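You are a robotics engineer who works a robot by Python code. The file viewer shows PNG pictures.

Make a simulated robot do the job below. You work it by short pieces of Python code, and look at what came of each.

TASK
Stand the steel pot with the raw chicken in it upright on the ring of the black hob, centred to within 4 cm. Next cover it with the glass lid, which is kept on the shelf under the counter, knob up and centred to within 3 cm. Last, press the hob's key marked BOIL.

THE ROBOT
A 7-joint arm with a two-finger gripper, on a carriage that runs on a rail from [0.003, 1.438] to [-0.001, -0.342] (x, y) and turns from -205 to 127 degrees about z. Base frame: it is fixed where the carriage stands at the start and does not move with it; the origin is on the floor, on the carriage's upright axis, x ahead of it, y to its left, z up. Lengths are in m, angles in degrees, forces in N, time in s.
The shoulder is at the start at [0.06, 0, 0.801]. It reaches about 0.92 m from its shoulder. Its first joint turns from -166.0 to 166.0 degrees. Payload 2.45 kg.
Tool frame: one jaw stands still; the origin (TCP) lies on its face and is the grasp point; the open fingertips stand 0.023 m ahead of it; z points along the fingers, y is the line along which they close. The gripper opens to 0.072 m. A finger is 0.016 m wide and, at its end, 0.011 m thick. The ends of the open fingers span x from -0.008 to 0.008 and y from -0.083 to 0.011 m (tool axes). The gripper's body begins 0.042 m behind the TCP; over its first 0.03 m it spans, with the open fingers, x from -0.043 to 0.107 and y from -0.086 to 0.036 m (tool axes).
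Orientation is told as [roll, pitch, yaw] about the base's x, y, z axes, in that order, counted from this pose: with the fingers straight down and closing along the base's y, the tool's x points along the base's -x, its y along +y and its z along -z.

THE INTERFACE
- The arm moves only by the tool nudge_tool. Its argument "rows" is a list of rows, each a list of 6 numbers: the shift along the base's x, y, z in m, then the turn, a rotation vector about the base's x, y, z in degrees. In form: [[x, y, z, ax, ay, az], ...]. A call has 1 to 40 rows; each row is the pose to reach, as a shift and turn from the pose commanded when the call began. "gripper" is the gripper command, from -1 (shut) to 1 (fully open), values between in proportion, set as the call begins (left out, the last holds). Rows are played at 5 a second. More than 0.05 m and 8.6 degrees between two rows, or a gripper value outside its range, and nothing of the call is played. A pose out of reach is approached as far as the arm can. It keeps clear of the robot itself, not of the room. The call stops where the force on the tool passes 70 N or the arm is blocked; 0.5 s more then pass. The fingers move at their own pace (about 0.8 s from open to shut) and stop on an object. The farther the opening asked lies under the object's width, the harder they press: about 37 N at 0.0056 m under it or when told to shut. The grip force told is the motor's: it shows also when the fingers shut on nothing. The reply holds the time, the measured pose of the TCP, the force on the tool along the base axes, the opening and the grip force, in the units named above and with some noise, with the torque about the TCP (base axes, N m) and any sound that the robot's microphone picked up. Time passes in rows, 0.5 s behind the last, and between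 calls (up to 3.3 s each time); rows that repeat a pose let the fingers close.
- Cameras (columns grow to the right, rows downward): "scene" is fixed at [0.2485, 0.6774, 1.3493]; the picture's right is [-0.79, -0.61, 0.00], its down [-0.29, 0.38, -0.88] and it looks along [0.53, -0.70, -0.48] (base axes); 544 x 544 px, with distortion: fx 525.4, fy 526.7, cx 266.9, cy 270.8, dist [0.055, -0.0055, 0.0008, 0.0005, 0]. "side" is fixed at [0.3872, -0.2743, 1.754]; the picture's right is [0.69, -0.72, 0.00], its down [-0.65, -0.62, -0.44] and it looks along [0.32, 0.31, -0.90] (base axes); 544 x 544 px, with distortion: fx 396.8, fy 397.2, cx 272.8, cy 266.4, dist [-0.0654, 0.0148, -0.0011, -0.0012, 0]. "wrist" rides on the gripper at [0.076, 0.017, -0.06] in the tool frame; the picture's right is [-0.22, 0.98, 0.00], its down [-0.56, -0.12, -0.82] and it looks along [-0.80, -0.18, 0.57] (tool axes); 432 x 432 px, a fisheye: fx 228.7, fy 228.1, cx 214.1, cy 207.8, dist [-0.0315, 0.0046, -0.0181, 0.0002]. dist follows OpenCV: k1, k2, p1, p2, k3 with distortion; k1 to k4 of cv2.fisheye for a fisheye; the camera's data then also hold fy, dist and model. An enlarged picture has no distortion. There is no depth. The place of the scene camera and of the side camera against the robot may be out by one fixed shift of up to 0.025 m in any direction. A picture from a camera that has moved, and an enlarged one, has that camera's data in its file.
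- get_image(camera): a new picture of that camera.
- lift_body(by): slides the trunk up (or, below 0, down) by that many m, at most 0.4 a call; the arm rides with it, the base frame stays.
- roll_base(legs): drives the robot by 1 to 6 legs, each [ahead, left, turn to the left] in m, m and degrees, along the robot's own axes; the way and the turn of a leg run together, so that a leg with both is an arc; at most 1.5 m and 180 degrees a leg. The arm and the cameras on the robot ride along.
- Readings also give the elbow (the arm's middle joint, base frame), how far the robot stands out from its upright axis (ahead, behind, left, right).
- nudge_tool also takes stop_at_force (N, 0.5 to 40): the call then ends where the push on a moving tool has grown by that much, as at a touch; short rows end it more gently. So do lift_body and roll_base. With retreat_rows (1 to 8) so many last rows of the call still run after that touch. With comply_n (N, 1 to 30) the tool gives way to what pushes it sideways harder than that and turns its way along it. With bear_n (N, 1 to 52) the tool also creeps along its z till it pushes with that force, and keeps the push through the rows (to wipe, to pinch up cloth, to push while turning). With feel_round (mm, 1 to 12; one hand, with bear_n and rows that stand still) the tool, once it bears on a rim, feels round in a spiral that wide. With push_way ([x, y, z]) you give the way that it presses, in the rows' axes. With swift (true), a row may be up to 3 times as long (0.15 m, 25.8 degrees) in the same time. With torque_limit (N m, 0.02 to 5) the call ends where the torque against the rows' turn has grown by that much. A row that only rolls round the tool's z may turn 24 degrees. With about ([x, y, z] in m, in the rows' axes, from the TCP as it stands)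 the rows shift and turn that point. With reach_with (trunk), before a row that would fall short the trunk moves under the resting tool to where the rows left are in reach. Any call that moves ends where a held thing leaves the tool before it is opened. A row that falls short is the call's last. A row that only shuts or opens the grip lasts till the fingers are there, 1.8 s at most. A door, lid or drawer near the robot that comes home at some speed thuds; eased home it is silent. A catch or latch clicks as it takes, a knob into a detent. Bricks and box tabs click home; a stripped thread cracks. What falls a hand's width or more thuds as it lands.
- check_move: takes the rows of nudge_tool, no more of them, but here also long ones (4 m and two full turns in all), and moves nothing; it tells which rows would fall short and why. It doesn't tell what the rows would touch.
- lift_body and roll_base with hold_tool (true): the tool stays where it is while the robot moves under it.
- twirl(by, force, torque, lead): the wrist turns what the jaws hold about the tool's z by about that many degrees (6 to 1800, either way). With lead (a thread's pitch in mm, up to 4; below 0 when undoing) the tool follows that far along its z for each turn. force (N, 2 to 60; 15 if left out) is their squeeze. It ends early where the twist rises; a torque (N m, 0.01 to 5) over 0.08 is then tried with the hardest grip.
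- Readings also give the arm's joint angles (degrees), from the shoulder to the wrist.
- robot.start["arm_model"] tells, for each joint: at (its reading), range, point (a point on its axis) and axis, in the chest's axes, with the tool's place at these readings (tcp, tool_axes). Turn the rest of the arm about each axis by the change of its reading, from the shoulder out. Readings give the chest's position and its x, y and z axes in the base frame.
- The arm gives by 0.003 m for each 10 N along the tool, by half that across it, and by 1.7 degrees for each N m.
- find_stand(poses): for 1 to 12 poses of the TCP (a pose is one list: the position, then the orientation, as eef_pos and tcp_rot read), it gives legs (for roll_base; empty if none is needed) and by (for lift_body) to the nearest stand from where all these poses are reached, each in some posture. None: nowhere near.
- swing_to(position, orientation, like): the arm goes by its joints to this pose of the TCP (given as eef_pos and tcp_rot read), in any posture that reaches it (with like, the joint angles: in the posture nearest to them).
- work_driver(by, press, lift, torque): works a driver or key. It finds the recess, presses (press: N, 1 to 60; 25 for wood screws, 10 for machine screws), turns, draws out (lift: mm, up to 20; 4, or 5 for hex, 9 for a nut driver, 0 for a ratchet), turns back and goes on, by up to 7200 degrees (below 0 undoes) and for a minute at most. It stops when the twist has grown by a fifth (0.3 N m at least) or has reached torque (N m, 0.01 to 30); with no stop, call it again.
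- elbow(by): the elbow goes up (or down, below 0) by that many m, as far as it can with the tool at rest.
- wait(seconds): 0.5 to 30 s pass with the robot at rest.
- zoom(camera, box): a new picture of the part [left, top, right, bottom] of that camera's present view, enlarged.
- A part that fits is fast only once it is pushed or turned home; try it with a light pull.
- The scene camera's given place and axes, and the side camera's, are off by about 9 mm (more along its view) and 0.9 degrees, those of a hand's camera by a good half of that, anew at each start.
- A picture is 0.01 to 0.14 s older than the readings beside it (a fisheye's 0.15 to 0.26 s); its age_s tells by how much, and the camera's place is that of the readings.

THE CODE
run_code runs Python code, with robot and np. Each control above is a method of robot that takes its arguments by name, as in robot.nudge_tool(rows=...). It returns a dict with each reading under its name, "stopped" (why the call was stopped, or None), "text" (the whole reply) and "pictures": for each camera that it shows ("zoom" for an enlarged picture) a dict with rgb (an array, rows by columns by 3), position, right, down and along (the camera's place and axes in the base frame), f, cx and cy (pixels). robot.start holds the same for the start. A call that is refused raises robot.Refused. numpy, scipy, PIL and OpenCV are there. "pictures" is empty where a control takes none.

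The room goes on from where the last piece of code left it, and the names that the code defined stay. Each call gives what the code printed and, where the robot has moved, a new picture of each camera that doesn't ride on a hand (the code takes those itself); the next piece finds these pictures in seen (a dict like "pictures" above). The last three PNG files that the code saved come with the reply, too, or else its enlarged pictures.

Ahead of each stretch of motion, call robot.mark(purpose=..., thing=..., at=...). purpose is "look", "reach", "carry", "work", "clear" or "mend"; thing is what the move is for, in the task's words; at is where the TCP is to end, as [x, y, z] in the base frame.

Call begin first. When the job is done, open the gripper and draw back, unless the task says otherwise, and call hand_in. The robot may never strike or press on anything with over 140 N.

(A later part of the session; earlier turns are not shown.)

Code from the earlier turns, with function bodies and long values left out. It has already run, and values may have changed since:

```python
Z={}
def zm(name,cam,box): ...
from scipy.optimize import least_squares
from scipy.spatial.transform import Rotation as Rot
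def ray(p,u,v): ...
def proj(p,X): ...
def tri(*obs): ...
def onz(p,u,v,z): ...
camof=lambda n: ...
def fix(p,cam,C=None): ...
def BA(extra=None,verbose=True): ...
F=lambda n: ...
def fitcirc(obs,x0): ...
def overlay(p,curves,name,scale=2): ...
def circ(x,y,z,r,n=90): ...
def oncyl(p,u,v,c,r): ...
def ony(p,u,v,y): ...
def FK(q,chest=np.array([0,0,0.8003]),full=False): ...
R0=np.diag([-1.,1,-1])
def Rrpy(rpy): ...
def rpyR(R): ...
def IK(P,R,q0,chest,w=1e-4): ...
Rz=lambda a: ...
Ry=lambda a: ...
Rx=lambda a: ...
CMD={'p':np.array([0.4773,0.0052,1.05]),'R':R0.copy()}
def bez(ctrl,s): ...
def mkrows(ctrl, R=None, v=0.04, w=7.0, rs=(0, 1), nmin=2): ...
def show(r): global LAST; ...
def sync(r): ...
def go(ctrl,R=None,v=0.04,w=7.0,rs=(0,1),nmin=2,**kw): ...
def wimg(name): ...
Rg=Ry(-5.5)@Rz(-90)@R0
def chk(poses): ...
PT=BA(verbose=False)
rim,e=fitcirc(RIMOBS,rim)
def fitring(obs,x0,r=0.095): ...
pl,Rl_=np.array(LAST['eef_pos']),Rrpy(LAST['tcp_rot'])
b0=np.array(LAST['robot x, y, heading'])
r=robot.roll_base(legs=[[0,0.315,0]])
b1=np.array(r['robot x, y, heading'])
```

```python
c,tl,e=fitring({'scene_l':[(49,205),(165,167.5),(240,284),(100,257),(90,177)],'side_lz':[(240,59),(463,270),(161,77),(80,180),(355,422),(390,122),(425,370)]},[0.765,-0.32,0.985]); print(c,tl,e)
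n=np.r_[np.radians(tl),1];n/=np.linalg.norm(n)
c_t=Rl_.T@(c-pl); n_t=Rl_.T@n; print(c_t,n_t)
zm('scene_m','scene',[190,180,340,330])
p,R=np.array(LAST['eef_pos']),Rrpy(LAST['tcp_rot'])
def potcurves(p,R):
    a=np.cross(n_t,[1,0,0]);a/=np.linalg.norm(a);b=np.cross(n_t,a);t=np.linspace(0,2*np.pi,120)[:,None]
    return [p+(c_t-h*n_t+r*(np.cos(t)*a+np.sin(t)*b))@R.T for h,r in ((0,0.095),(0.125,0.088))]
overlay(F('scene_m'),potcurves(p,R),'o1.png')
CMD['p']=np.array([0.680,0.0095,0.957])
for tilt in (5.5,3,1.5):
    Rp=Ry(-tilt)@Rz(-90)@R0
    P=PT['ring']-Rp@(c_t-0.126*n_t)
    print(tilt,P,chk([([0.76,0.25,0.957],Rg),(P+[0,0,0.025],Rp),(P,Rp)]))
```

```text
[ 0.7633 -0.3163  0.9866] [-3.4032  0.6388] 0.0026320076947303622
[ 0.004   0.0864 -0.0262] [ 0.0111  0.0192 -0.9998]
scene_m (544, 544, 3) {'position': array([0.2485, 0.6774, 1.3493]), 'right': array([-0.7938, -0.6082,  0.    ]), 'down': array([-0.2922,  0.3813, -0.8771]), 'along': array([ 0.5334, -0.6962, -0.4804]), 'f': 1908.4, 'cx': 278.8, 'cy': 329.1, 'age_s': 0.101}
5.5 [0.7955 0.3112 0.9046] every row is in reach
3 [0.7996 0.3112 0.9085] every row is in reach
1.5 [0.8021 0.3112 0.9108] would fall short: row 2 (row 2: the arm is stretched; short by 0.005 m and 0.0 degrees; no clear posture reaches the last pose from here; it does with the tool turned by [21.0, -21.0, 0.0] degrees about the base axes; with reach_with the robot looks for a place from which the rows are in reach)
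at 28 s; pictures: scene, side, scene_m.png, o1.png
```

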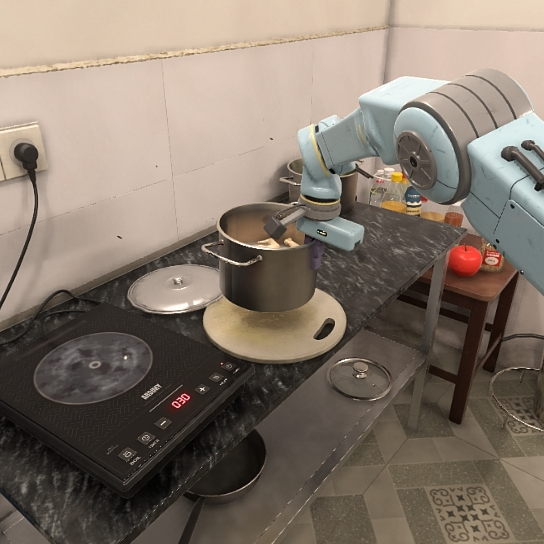

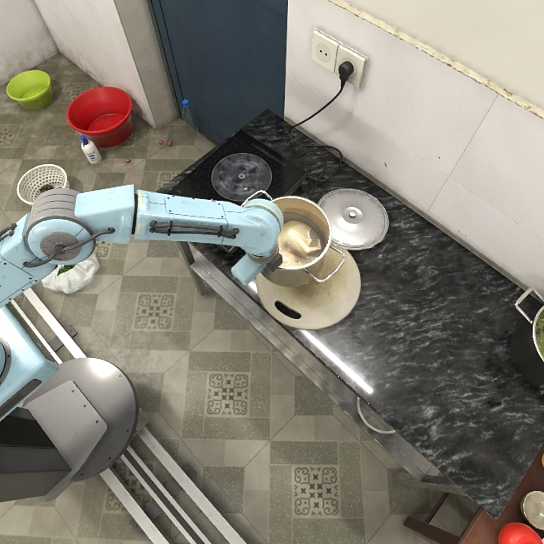

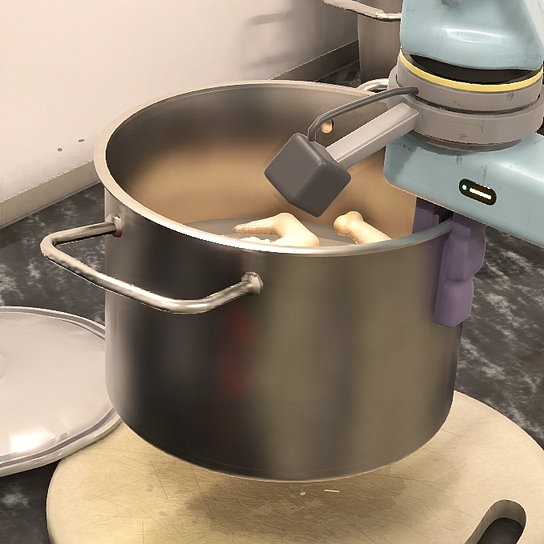

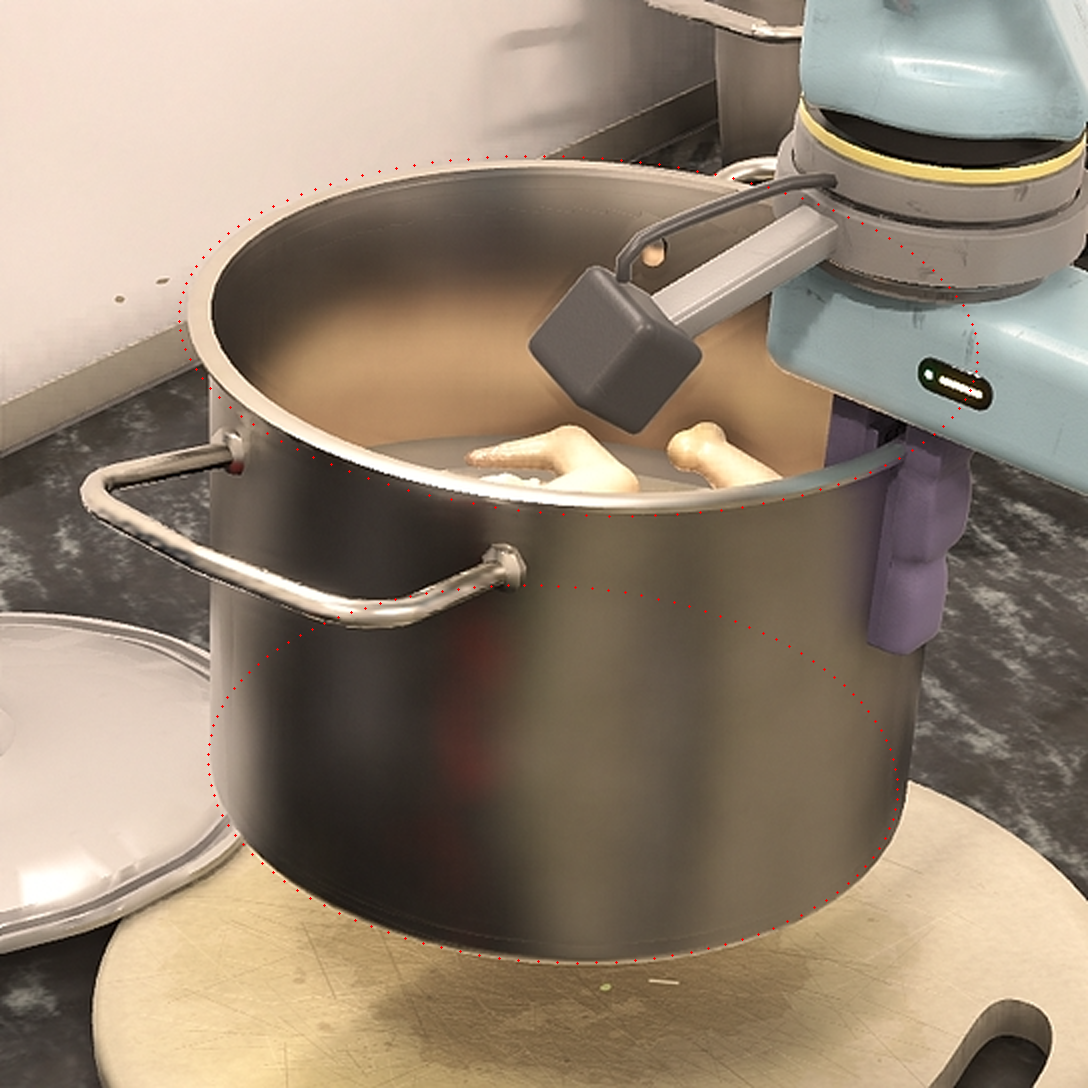

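```python
Rp=Ry(-2.8)@Rz(-90)@R0
robot.mark(purpose='carry',thing='steel pot with the raw chicken',at=[0.798,0.311,0.909])
ctrl=[[0.76,0.20,0.962],[0.798,0.311,0.965],[0.798,0.311,0.925]]
t=robot.check_move(rows=mkrows(ctrl,Rp,v=0.03,rs=(0.5,1))[0])['text']; print(t)
if 'every row' in t:
    go(ctrl,Rp,v=0.03,rs=(0.5,1))
    if not LAST['stopped']:
        go([[0.798,0.311,0.905]],v=0.004,stop_at_force=10)
zm('scene_p','scene',[0,220,220,440]); zm('side_p','side',[160,100,320,260])
```

```text
every row is in reach
16 rows
time: 32.5
eef_pos: [0.7938, 0.3096, 0.9225]
tcp_rot: [2.9, 0.3, -89.8]
wrist_force: [0.0, -1.6, -12.9]
wrist_torque: [-0.1, 1.14, -0.11]
grip_width: 0.003
grip_force: 34.9
joint angles: [-4.1, 73.9, -24.3, 30.7, -1.7, 89.4, 54.8]
elbow: [0.4585, 0.3371, 1.1388]
joints allow a turn about the tool's z of: [120.0, -230.0]
trunk travel left (down, up): [-0.542, 0.048]
robot x, y, heading: [-0.0006, 0.3304, -0.3]
stands out: [0.845, 0.228, 1.32, 0.881]
chest position: [0.0007, 0.3299, 1.0581]
chest axes: [[1.0, -0.0031, -0.0009], [0.0031, 1.0, 0.0001], [0.0009, -0.0001, 1.0]]
7 rows
time: 34.6
eef_pos: [0.7906, 0.3119, 0.9112]
tcp_rot: [3.1, 0.3, -90.0]
wrist_force: [-0.1, -0.5, -8.4]
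wrist_torque: [-0.02, 1.03, -0.06]
grip_width: 0.003
grip_force: 34.4
joint angles: [-4.9, 73.1, -23.8, 34.5, -0.4, 85.5, 56.0]
elbow: [0.4578, 0.3471, 1.141]
joints allow a turn about the tool's z of: [130.0, -240.0]
trunk travel left (down, up): [-0.542, 0.048]
robot x, y, heading: [-0.0006, 0.3304, -0.3]
stands out: [0.841, 0.228, 1.32, 0.881]
chest position: [0.0011, 0.3288, 1.0589]
chest axes: [[1.0, -0.003, -0.0008], [0.003, 1.0, 0.0], [0.0008, 0.0, 1.0]]
stopped in row 6: the force on the tool changed by as much as was asked; the commanded pose now lies on the row's line, as far along as the tool got
scene_p (544, 544, 3) {'position': array([0.2485, 0.6774, 1.3493]), 'right': array([-0.7938, -0.6082,  0.    ]), 'down': array([-0.2922,  0.3813, -0.8771]), 'along': array([ 0.5334, -0.6962, -0.4804]), 'f': 1309.3, 'cx': 658.2, 'cy': 126.1, 'age_s': 0.089}
side_p (544, 544, 3) {'position': array([ 0.3872, -0.2743,  1.754 ]), 'right': array([ 0.691 , -0.7228,  0.    ]), 'down': array([-0.6482, -0.6197, -0.4425]), 'along': array([ 0.3199,  0.3058, -0.8967]), 'f': 1330.6, 'cx': 383.4, 'cy': 565.3, 'age_s': 0.084}
at 35 s; pictures: scene, side, scene_p.png, side_p.png
```

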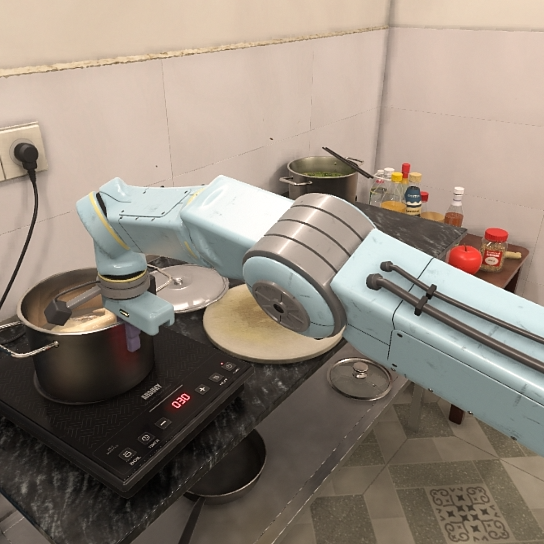

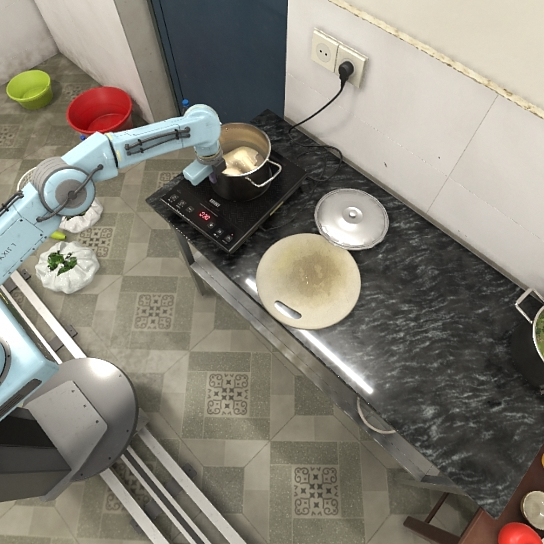

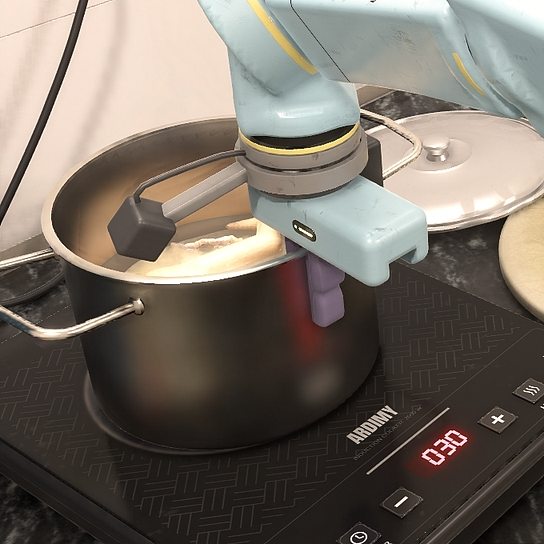

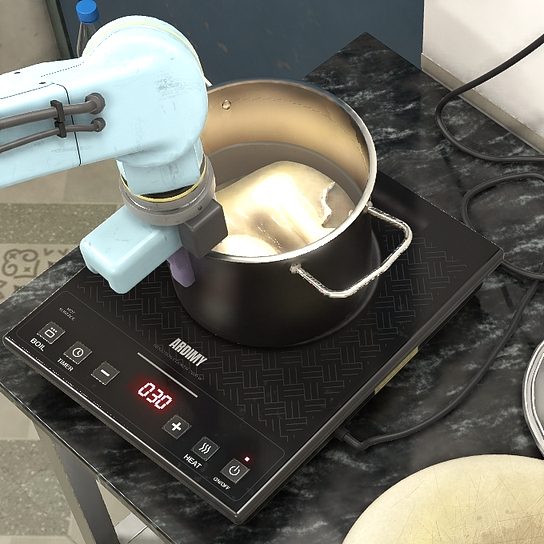

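```python
go([CMD['p']+[0.003,0,-0.002]],Ry(2.0)@CMD['R'],w=1.2,nmin=3)
robot.mark(purpose='clear',thing='steel pot with the raw chicken',at=[0.79,0.312,1.0])
go([CMD['p']+[0.0015,0,0]],gripper=-0.1)
wimg('w_r'); zm('scene_p','scene',[0,220,220,440]); zm('side_p','side',[160,100,320,260])
```

```text
3 rows
time: 35.9
eef_pos: [0.7931, 0.3117, 0.9131]
tcp_rot: [1.9, 0.1, -90.0]
wrist_force: [-1.9, -0.2, -4.3]
wrist_torque: [-0.09, 1.15, -0.04]
grip_width: 0.003
grip_force: 34.2
joint angles: [-4.1, 75.7, -24.5, 28.5, -2.4, 91.1, 55.1]
elbow: [0.4632, 0.3405, 1.125]
joints allow a turn about the tool's z of: [120.0, -230.0]
trunk travel left (down, up): [-0.542, 0.048]
robot x, y, heading: [-0.0006, 0.3304, -0.3]
stands out: [0.848, 0.228, 1.32, 0.881]
chest position: [0.001, 0.3297, 1.0589]
chest axes: [[1.0, -0.003, -0.0003], [0.003, 1.0, 0.0], [0.0003, 0.0, 1.0]]
2 rows
time: 39.1
eef_pos: [0.797, 0.3105, 0.9087]
tcp_rot: [1.0, 0.0, -89.9]
wrist_force: [0.7, 0.0, 0.5]
wrist_torque: [0.03, -0.01, 0.0]
grip_width: 0.0322
grip_force: 0.0
joint angles: [-1.8, 81.3, -25.5, 15.2, -5.9, 101.1, 53.7]
elbow: [0.4655, 0.319, 1.0847]
joints allow a turn about the tool's z of: [10.0, 0.0]
trunk travel left (down, up): [-0.542, 0.048]
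robot x, y, heading: [-0.0006, 0.3304, -0.3]
stands out: [0.856, 0.228, 1.32, 0.881]
chest position: [0.0007, 0.3298, 1.0589]
chest axes: [[1.0, -0.003, 0.0001], [0.003, 1.0, 0.0], [-0.0001, 0.0, 1.0]]
scene_p (544, 544, 3) {'position': array([0.2485, 0.6774, 1.3493]), 'right': array([-0.7938, -0.6082,  0.    ]), 'down': array([-0.2922,  0.3813, -0.8771]), 'along': array([ 0.5334, -0.6962, -0.4804]), 'f': 1309.3, 'cx': 658.2, 'cy': 126.1, 'age_s': 0.083}
side_p (544, 544, 3) {'position': array([ 0.3872, -0.2743,  1.754 ]), 'right': array([ 0.691 , -0.7228,  0.    ]), 'down': array([-0.6482, -0.6197, -0.4425]), 'along': array([ 0.3199,  0.3058, -0.8967]), 'f': 1330.6, 'cx': 383.4, 'cy': 565.3, 'age_s': 0.112}
at 39 s; pictures: scene, side, w_r.png, scene_p.png, side_p.png
```

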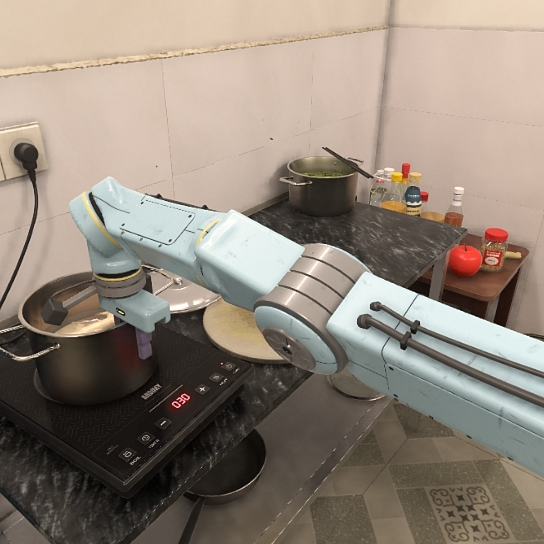

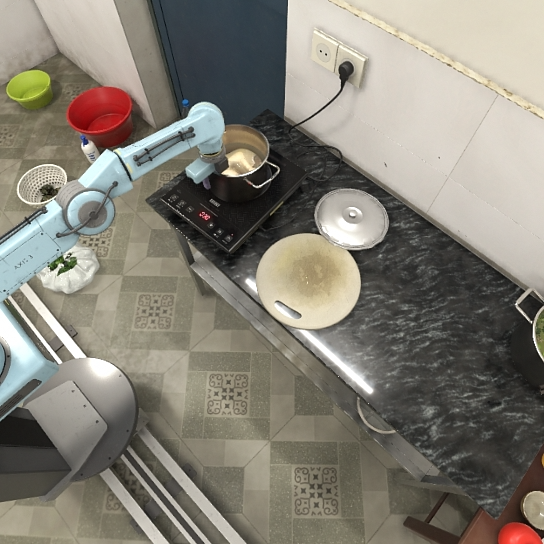

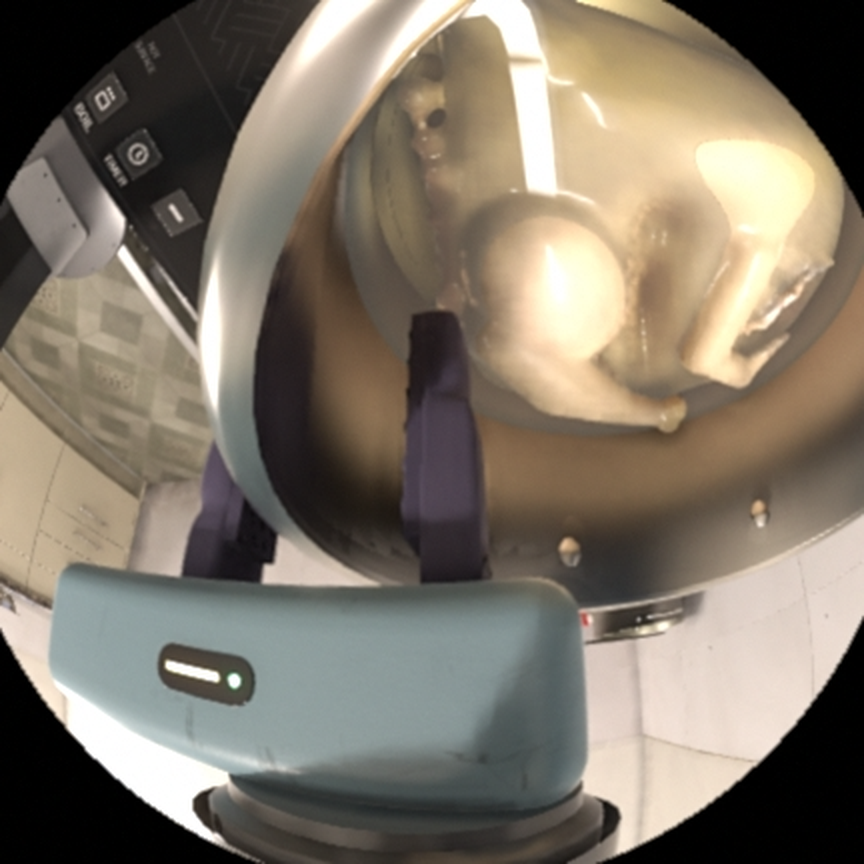

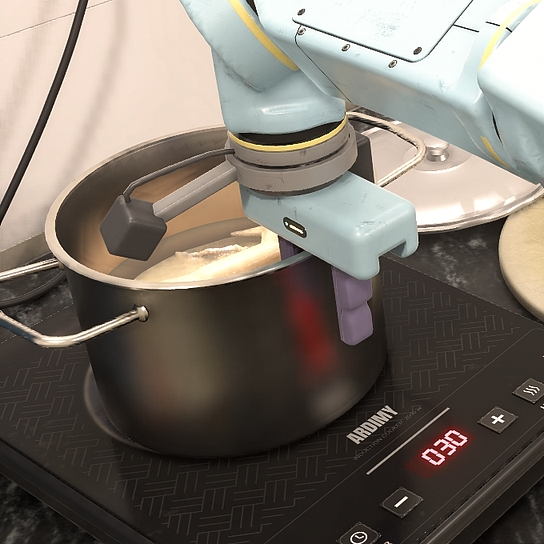

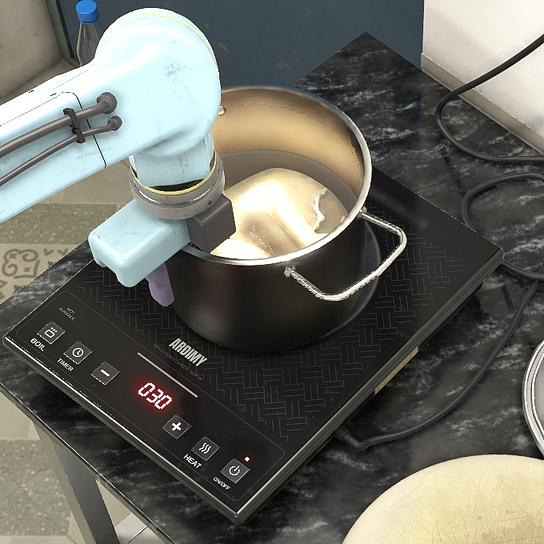

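```python
pot2,e=fitcirc({'scene_p':[(44.5,228),(160,290),(100,281),(230,283),(200,124.5),(100,160)],'side_p':[(371,170),(260,85),(250,265),(310,252),(340,111),(200,255)]},[0.87,0.31,0.94,0.095]); print(pot2,e,pot2[:2]-PT['ring'][:2])
print(fitring({'scene_p':[(44.5,228),(160,290),(100,281),(230,283),(200,124.5),(100,160)],'side_p':[(371,170),(260,85),(250,265),(310,252),(340,111),(200,255)]},pot2))
overlay(F('scene_p'),[circ(*pot2),circ(pot2[0],pot2[1],0.8145,0.088),circ(*PT['ring'],0.093)],'o1.png')
overlay(F('w_r'),[circ(*pot2,n=300),np.array([PT[k] for k in('boil','timer','minus')])],'o2.png')
```

```text
[0.8708 0.3136 0.9433 0.0951] 0.0023831765307192054 [-0.0179 -0.0002]
(array([0.871 , 0.313 , 0.9433]), array([-0.1177,  0.7682]), np.float64(0.0018659311461002165))
at 39 s; pictures: o1.png, o2.png
```

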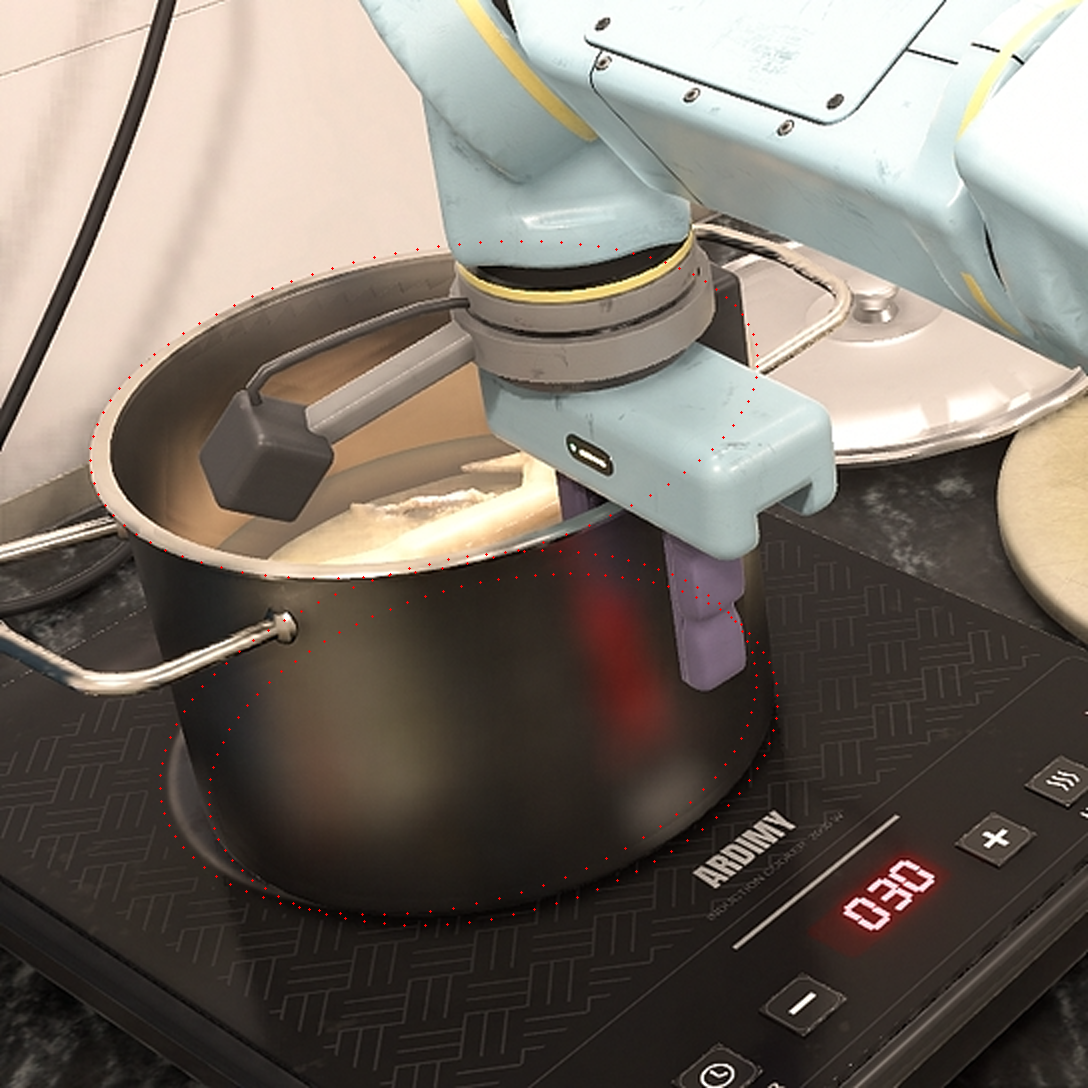

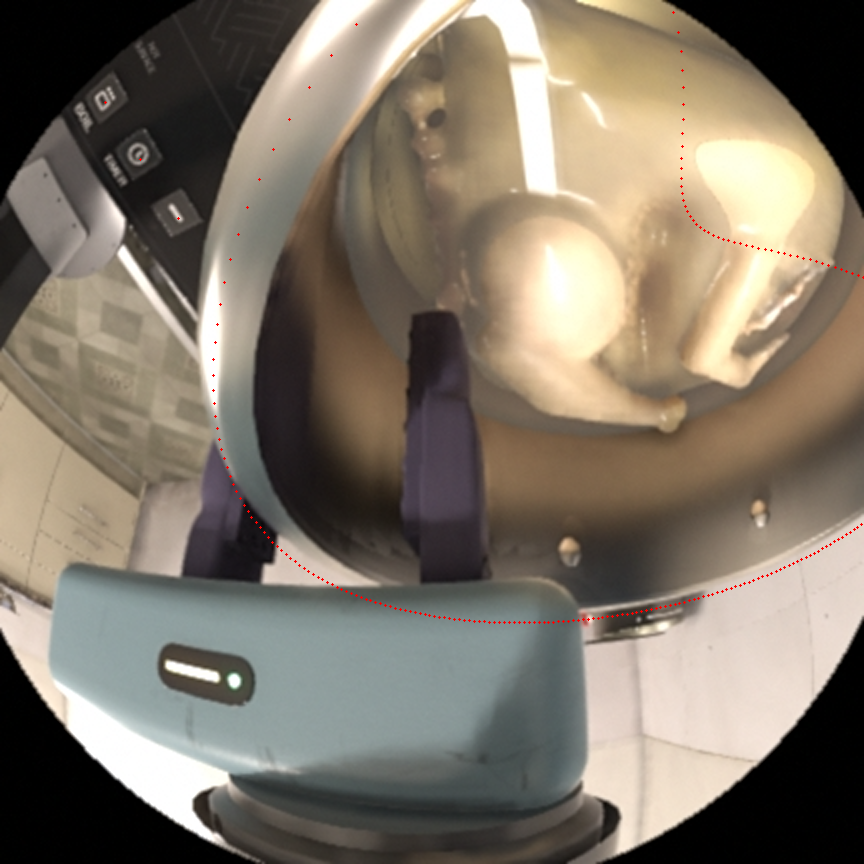

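```python
sync(LAST); print(CMD)
Rlid=Rz(0)@Ry(-45)@Rz(-180)@R0
Rup=Ry(-7)@Rz(-90)@R0
sh_=np.array([0,0.48,0.4])
way=[([0.794,0.311,0.99],Rup),([0.70,0.22,0.98],Rot.from_rotvec(0.45*Rot.from_matrix(Rlid@Rup.T).as_rotvec()).as_matrix()@Rup),([0.56,0.02,0.86],Rlid),
 (np.array([0.74,-0.472,0.42])+sh_,Rlid),(np.array([0.779,-0.468,0.38])+sh_,Rlid),(np.array([0.75,-0.468,0.42])+sh_,Rlid),(np.array([0.50,-0.468,0.47])+sh_,Rlid),
 ([0.65,0.15,1.03],Rz(7)@Rlid),([0.868,0.29,1.02],Rz(15)@Rlid),([0.868,0.29,0.985],Rz(15)@Rlid)]
print(chk(way))
ch=np.array(LAST['chest position']); q=np.array(LAST['joint angles']); pp,RR=CMD['p'],CMD['R']
for P,R in way:
    rv=Rot.from_matrix(R@RR.T).as_rotvec()
    for s in np.linspace(0,1,9)[1:]:
        q,e=IK(pp+s*(np.array(P)-pp),Rot.from_rotvec(s*rv).as_matrix()@RR,q,ch)
    pp,RR=np.array(P),R
    print(pp,q.round(0),round(e,4),FK(q,ch,True)[2][[3,5]].round(3).tolist())
print(Rlid)
```

```text
{'p': array([0.797 , 0.3105, 0.9087]), 'R': array([[-0.0017,  0.9998,  0.0175],
       [ 1.    ,  0.0017,  0.    ],
       [ 0.    ,  0.0175, -0.9998]])}
every row is in reach
[0.794 0.311 0.99 ] [  2.  66.   0.  35. -25.  86.  63.] 0.0 [[0.446, 0.32, 1.191], [0.772, 0.311, 1.17]]
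[0.7  0.22 0.98] [13. 44. -0. 86. 17. 36. 86.] 0.0 [[0.362, 0.258, 1.324], [0.627, 0.195, 1.145]]
[0.56 0.02 0.86] [ 40.  51.  -0. 109. 112.  38.  14.] 0.0 [[0.323, 0.112, 1.282], [0.432, 0.02, 0.988]]
[0.74  0.008 0.82 ] [30. 70. -1. 69. 82. 25. 64.] 0.0 [[0.402, 0.133, 1.165], [0.612, 0.008, 0.948]]
[0.779 0.012 0.78 ] [28. 79. -0. 54. 68. 24. 80.] 0.0 [[0.418, 0.138, 1.1], [0.651, 0.012, 0.908]]
[0.75  0.012 0.82 ] [30. 70.  0. 66. 78. 24. 68.] 0.0 [[0.404, 0.135, 1.159], [0.622, 0.012, 0.948]]
[0.5   0.012 0.87 ] [ 45.  48.  -0. 118. 110.  42.   7.] 0.0 [[0.29, 0.097, 1.303], [0.372, 0.012, 0.998]]
[0.65 0.15 1.03] [ 23.  34.  -0. 105.  82.  24.  64.] 0.0 [[0.298, 0.23, 1.375], [0.523, 0.134, 1.158]]
[0.868 0.29  1.02 ] [  5.  60.  -2.  51.  24.  35. 127.] 0.0 [[0.43, 0.293, 1.228], [0.744, 0.257, 1.148]]
[0.868 0.29  0.985] [  6.  62.   0.  53.  27.  31. 125.] 0.0 [[0.435, 0.29, 1.214], [0.744, 0.257, 1.113]]
[[ 0.7071  0.      0.7071]
 [ 0.     -1.      0.    ]
 [ 0.7071  0.     -0.7071]]
at 39 s; pictures: scene, side
```

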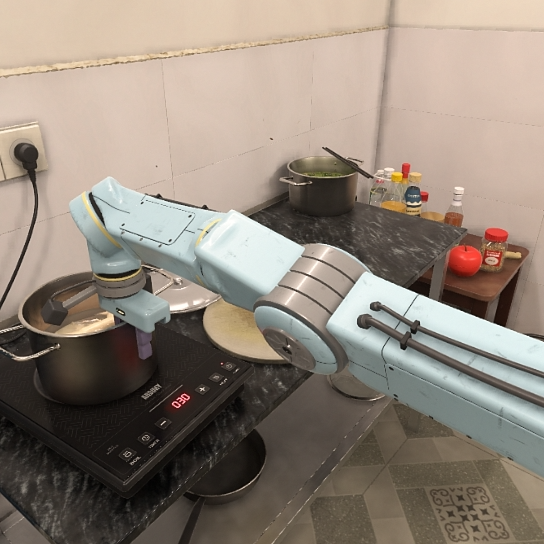

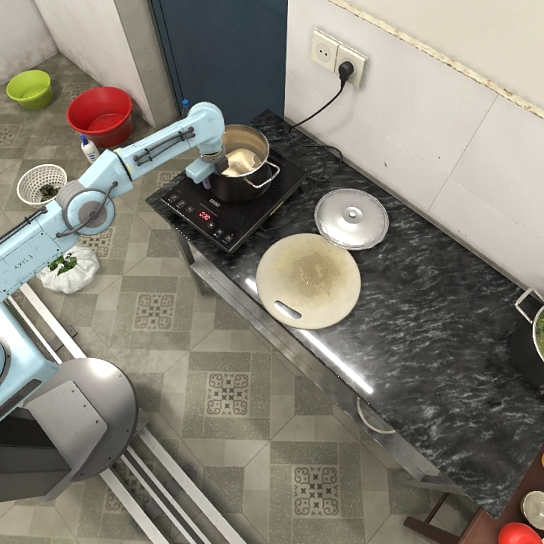

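```python
from scipy.ndimage import uniform_filter1d
def wrows(way,smooth=2.5):
    # way: (pos, R, rows to get there); corners are rounded and the ends eased
    p0,Ra=CMD['p'],CMD['R']
    T=np.r_[0,np.cumsum([w[2] for w in way])]
    X=np.array([np.zeros(6)]+[np.r_[np.array(p)-p0,Rot.from_matrix(R@Ra.T).as_rotvec(degrees=True)] for p,R,_ in way])
    t=np.arange(-10,T[-1]+10,0.02); Y=np.stack([np.interp(t,T,X[:,i]) for i in range(6)],1)
    Y=uniform_filter1d(Y,int(smooth/0.02),axis=0,mode='nearest')
    n=int(np.ceil(T[-1]+smooth)); ts=np.linspace(-smooth/2,T[-1]+smooth/2,n+1)[1:]
    rows=np.stack([np.interp(ts,t,Y[:,i]) for i in range(6)],1); rows[-1]=X[-1]
    d=np.diff(np.r_[np.zeros((1,6)),rows],axis=0); print(n,'rows, max step',np.linalg.norm(d[:,:3],axis=1).max().round(3),np.linalg.norm(d[:,3:],axis=1).max().round(1))
    return rows.round(5).tolist()
def gow(way,smooth=2.5,**kw):
    rows=wrows(way,smooth)
    t=robot.check_move(rows=rows)['text']
    if 'every row' not in t: raise Exception(t)
    r=robot.nudge_tool(rows=rows,**kw); show(r)
    if r['stopped']: sync(r)
    else: CMD['p']=np.array(way[-1][0],float); CMD['R']=way[-1][1]
    return r
mix=lambda A,B,s: Rot.from_rotvec(s*Rot.from_matrix(B@A.T).as_rotvec()).as_matrix()@A
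robot.mark(purpose='clear',thing='steel pot with the raw chicken',at=[0.54,0.02,0.87])
gow([([0.793,0.311,1.0],Rup,4),([0.69,0.20,1.0],mix(Rup,Rlid,0.4),5),([0.54,0.02,0.87],Rlid,8)],gripper=1)
if not LAST['stopped']:
    robot.mark(purpose='reach',thing='glass lid',at=[0.78,-0.468,0.38])
    r=robot.roll_base(legs=[[0,-0.47,0]]); show(r); sync(r)
zm('scene_p2','scene',[0,220,220,440]); zm('side_p2','side',[160,100,320,260])
```

```text
20 rows, max step 0.033 7.5
time: 43.5
eef_pos: [0.5409, 0.0184, 0.871]
tcp_rot: [0.0, 45.4, -179.8]
wrist_force: [-0.3, -0.2, 0.1]
wrist_torque: [-0.01, 0.03, 0.0]
grip_width: 0.0721
grip_force: 0.1
joint angles: [39.7, 49.2, -2.1, 112.8, 110.6, 40.5, 12.6]
elbow: [0.3145, 0.113, 1.2962]
joints allow a turn about the tool's z of: [210.0, -190.0]
trunk travel left (down, up): [-0.542, 0.048]
robot x, y, heading: [-0.0006, 0.3304, -0.3]
stands out: [0.568, 0.228, 1.32, 0.881]
chest position: [0.0007, 0.3297, 1.0589]
chest axes: [[1.0, -0.003, 0.0001], [0.003, 1.0, 0.0], [-0.0001, 0.0, 1.0]]
time: 46.5
eef_pos: [0.5369, -0.4616, 0.8721]
tcp_rot: [0.1, 45.4, 179.6]
wrist_force: [0.1, -0.2, -0.2]
wrist_torque: [-0.01, 0.02, 0.04]
grip_width: 0.0721
grip_force: 0.1
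joint angles: [39.7, 49.2, -2.1, 112.8, 110.5, 40.5, 12.6]
elbow: [0.3117, -0.3618, 1.2955]
trunk travel left (down, up): [-0.542, 0.048]
robot x, y, heading: [0.0007, -0.1446, -1.2]
stands out: [0.569, 0.228, 1.795, 0.409]
chest position: [-0.0003, -0.1455, 1.0586]
chest axes: [[0.9999, -0.0155, 0.0002], [0.0155, 0.9999, -0.0001], [-0.0002, 0.0001, 1.0]]
scene_p2 (544, 544, 3) {'position': array([0.2485, 0.6774, 1.3493]), 'right': array([-0.7938, -0.6082,  0.    ]), 'down': array([-0.2922,  0.3813, -0.8771]), 'along': array([ 0.5334, -0.6962, -0.4804]), 'f': 1309.3, 'cx': 658.2, 'cy': 126.1, 'age_s': 0.108}
side_p2 (544, 544, 3) {'position': array([ 0.3872, -0.2743,  1.754 ]), 'right': array([ 0.691 , -0.7228,  0.    ]), 'down': array([-0.6482, -0.6197, -0.4425]), 'along': array([ 0.3199,  0.3058, -0.8967]), 'f': 1330.6, 'cx': 383.4, 'cy': 565.3, 'age_s': 0.103}
at 46 s; pictures: scene, side, scene_p2.png, side_p2.png
```

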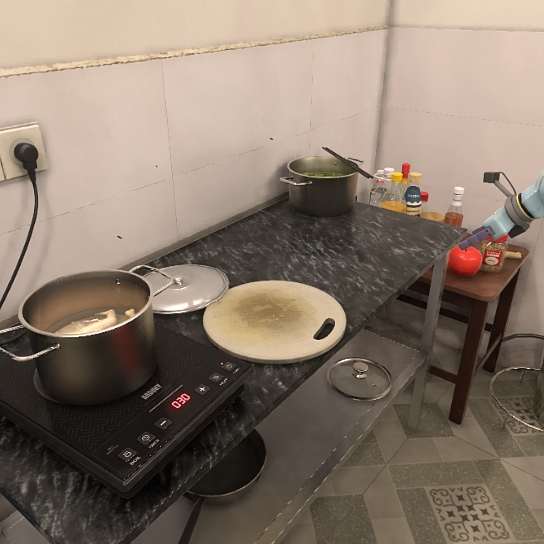

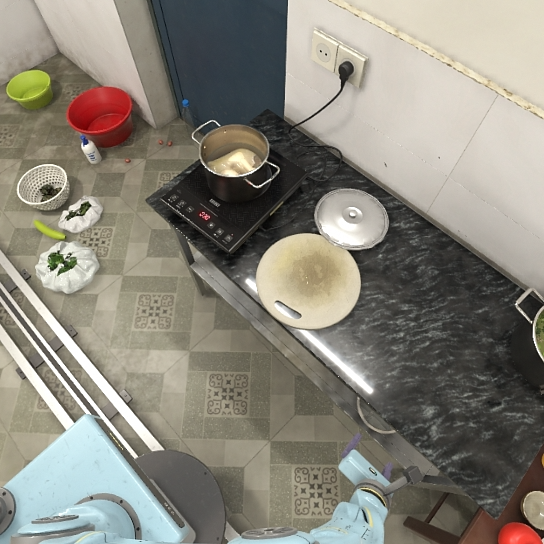

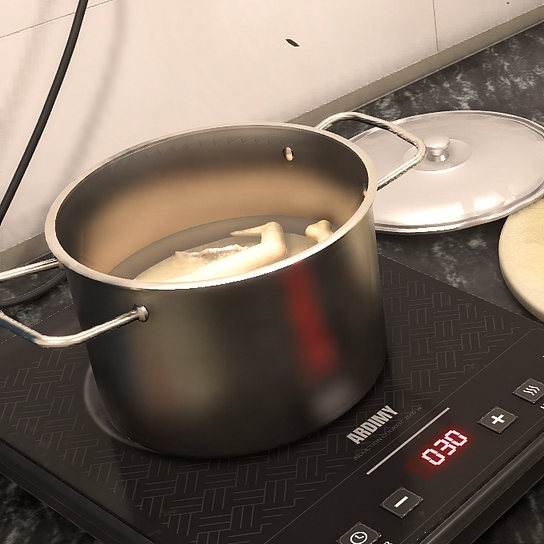

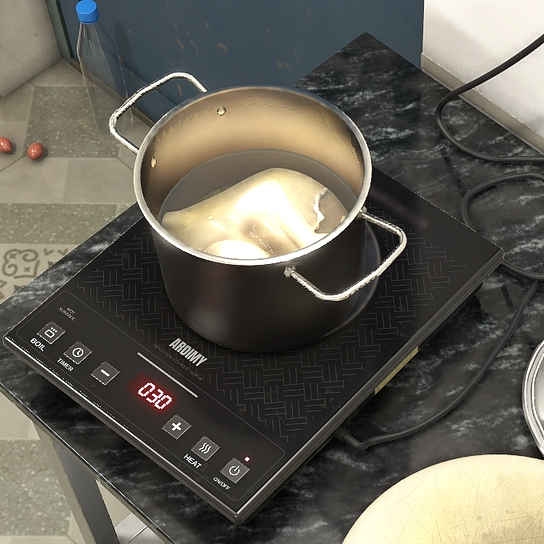

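```python
pot2,e=fitcirc({'scene_p2':[(44.5,228),(160,289),(100,280),(230,282),(200,124.5),(100,160),(378,182),(270,122),(340,238)],'side_p2':[(371,170),(260,85),(250,265),(310,252),(340,111),(200,255),(133,180),(165,114)]},pot2); print(pot2,e,pot2[:2]-PT['ring'][:2])
r=robot.lift_body(by=-0.4); show(r); sync(r)
wimg('w_s')
u,v=proj(F('w_s'),PT['knob'])[0]; print(u,v)
zm('w_sz','wrist',[int(u-75),int(v-75),int(u+75),int(v+75)])
```

```text
[0.8708 0.3136 0.9432 0.0949] 0.002228847768938891 [-0.0179 -0.0001]
time: 52.0
eef_pos: [0.5362, -0.4626, 0.4714]
tcp_rot: [0.1, 45.4, 179.6]
wrist_force: [0.6, 0.6, 0.0]
wrist_torque: [0.02, 0.0, -0.02]
grip_width: 0.0721
grip_force: 0.1
joint angles: [39.6, 49.1, -2.2, 112.8, 110.5, 40.5, 12.7]
elbow: [0.3125, -0.3645, 0.8928]
trunk travel left (down, up): [-0.142, 0.448]
robot x, y, heading: [0.0007, -0.1451, -1.2]
stands out: [0.569, 0.228, 1.795, 0.408]
chest position: [-0.0009, -0.146, 0.6595]
chest axes: [[0.9999, -0.0155, 0.0], [0.0155, 0.9999, 0.0], [0.0, 0.0, 1.0]]
176.5753264202841 -13.282965002981967
Traceback (most recent call last):
  File "code23", line 6, in <module>
    zm('w_sz','wrist',[int(u-75),int(v-75),int(u+75),int(v+75)])
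    ~~^^^^^^^^^^^^^^^^^^^^^^^^^^^^^^^^^^^^^^^^^^^^^^^^^^^^^^^^^^
  File "code1", line 11, in zm
    r=robot.zoom(camera=cam,box=box)
Refused: -88 is not a number from 0 to 432
at 52 s; pictures: scene, side, w_s.png
```

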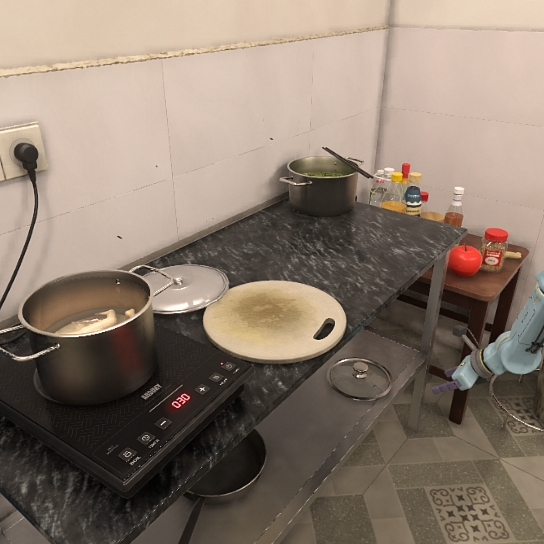

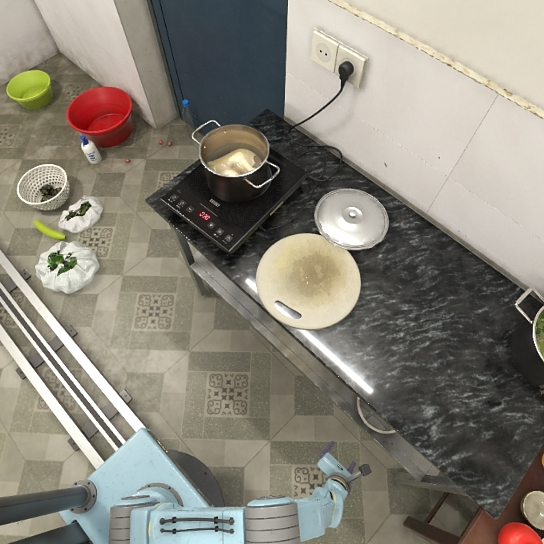

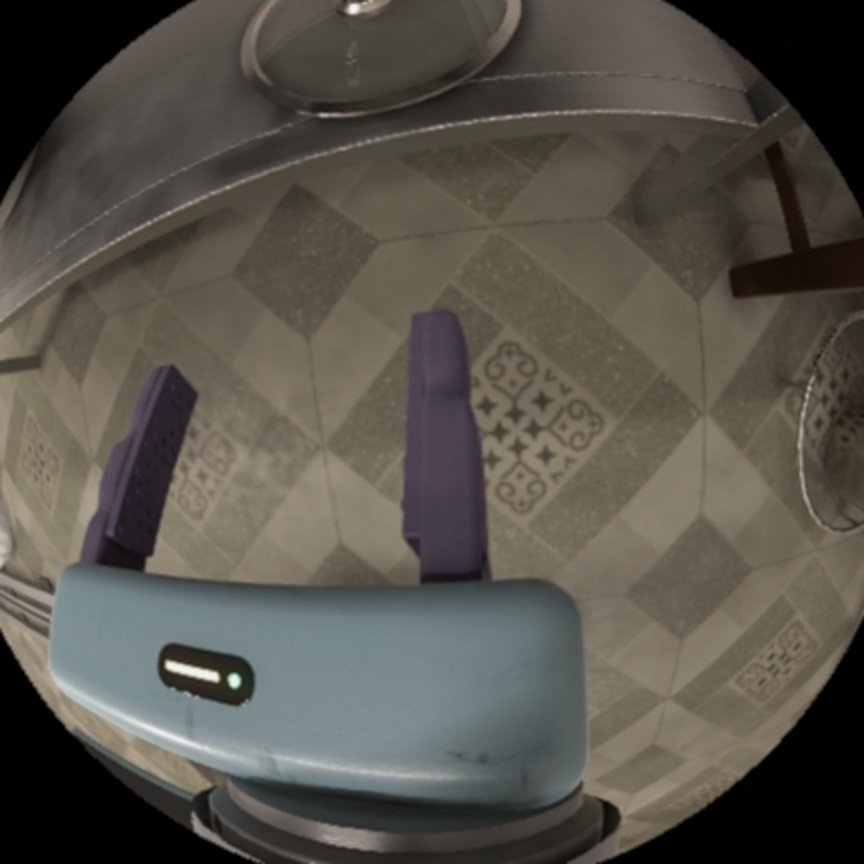

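```python
go([[0.68,-0.474,0.45],[0.742,-0.478,0.415]],Rlid,v=0.035)
wimg('w_k')
u,v=proj(F('w_k'),PT['knob'])[0]; print(u,v)
zm('w_kz','wrist',[int(u-65),max(0,int(v-55)),int(u+65),max(0,int(v-55))+130])
overlay(F('w_kz'),[circ(*PT['knob'],0.021)],'o1.png')
overlay(F('w_k'),[circ(*PT['knob'],0.021),circ(*PT['knob'][:2],0.3355,0.0958)],'o2.png')
zm('scene_k','scene',[310,280,460,430])
```

```text
9 rows
time: 54.1
eef_pos: [0.742, -0.4784, 0.4168]
tcp_rot: [-0.1, 45.1, 179.9]
wrist_force: [-0.5, 0.3, 0.0]
wrist_torque: [-0.01, -0.01, -0.03]
grip_width: 0.0721
grip_force: 0.0
joint angles: [29.7, 70.8, -0.7, 66.1, 78.3, 25.3, 67.0]
elbow: [0.4025, -0.3481, 0.7543]
joints allow a turn about the tool's z of: [100.0, -350.0]
trunk travel left (down, up): [-0.142, 0.448]
robot x, y, heading: [0.0007, -0.1451, -1.2]
stands out: [0.775, 0.228, 1.795, 0.408]
chest position: [0.0006, -0.1453, 0.6588]
chest axes: [[0.9999, -0.0155, -0.0001], [0.0155, 0.9999, 0.0], [0.0001, 0.0, 1.0]]
157.6130978581043 133.3299762480742
w_kz (432, 432, 3) {'position': array([ 0.7532, -0.4957,  0.5122]), 'right': array([-0.1558, -0.9756, -0.1544]), 'down': array([-0.9751,  0.127 ,  0.1818]), 'along': array([-0.1578,  0.1789, -0.9712]), 'f': 576.0, 'cx': 406.8, 'cy': 431.1, 'age_s': 0.189}
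scene_k (544, 544, 3) {'position': array([0.2485, 0.6774, 1.3493]), 'right': array([-0.7938, -0.6082,  0.    ]), 'down': array([-0.2922,  0.3813, -0.8771]), 'along': array([ 0.5334, -0.6962, -0.4804]), 'f': 1920.8, 'cx': -156.6, 'cy': -33.2, 'age_s': 0.092}
at 54 s; pictures: scene, side, o1.png, o2.png, scene_k.png
```

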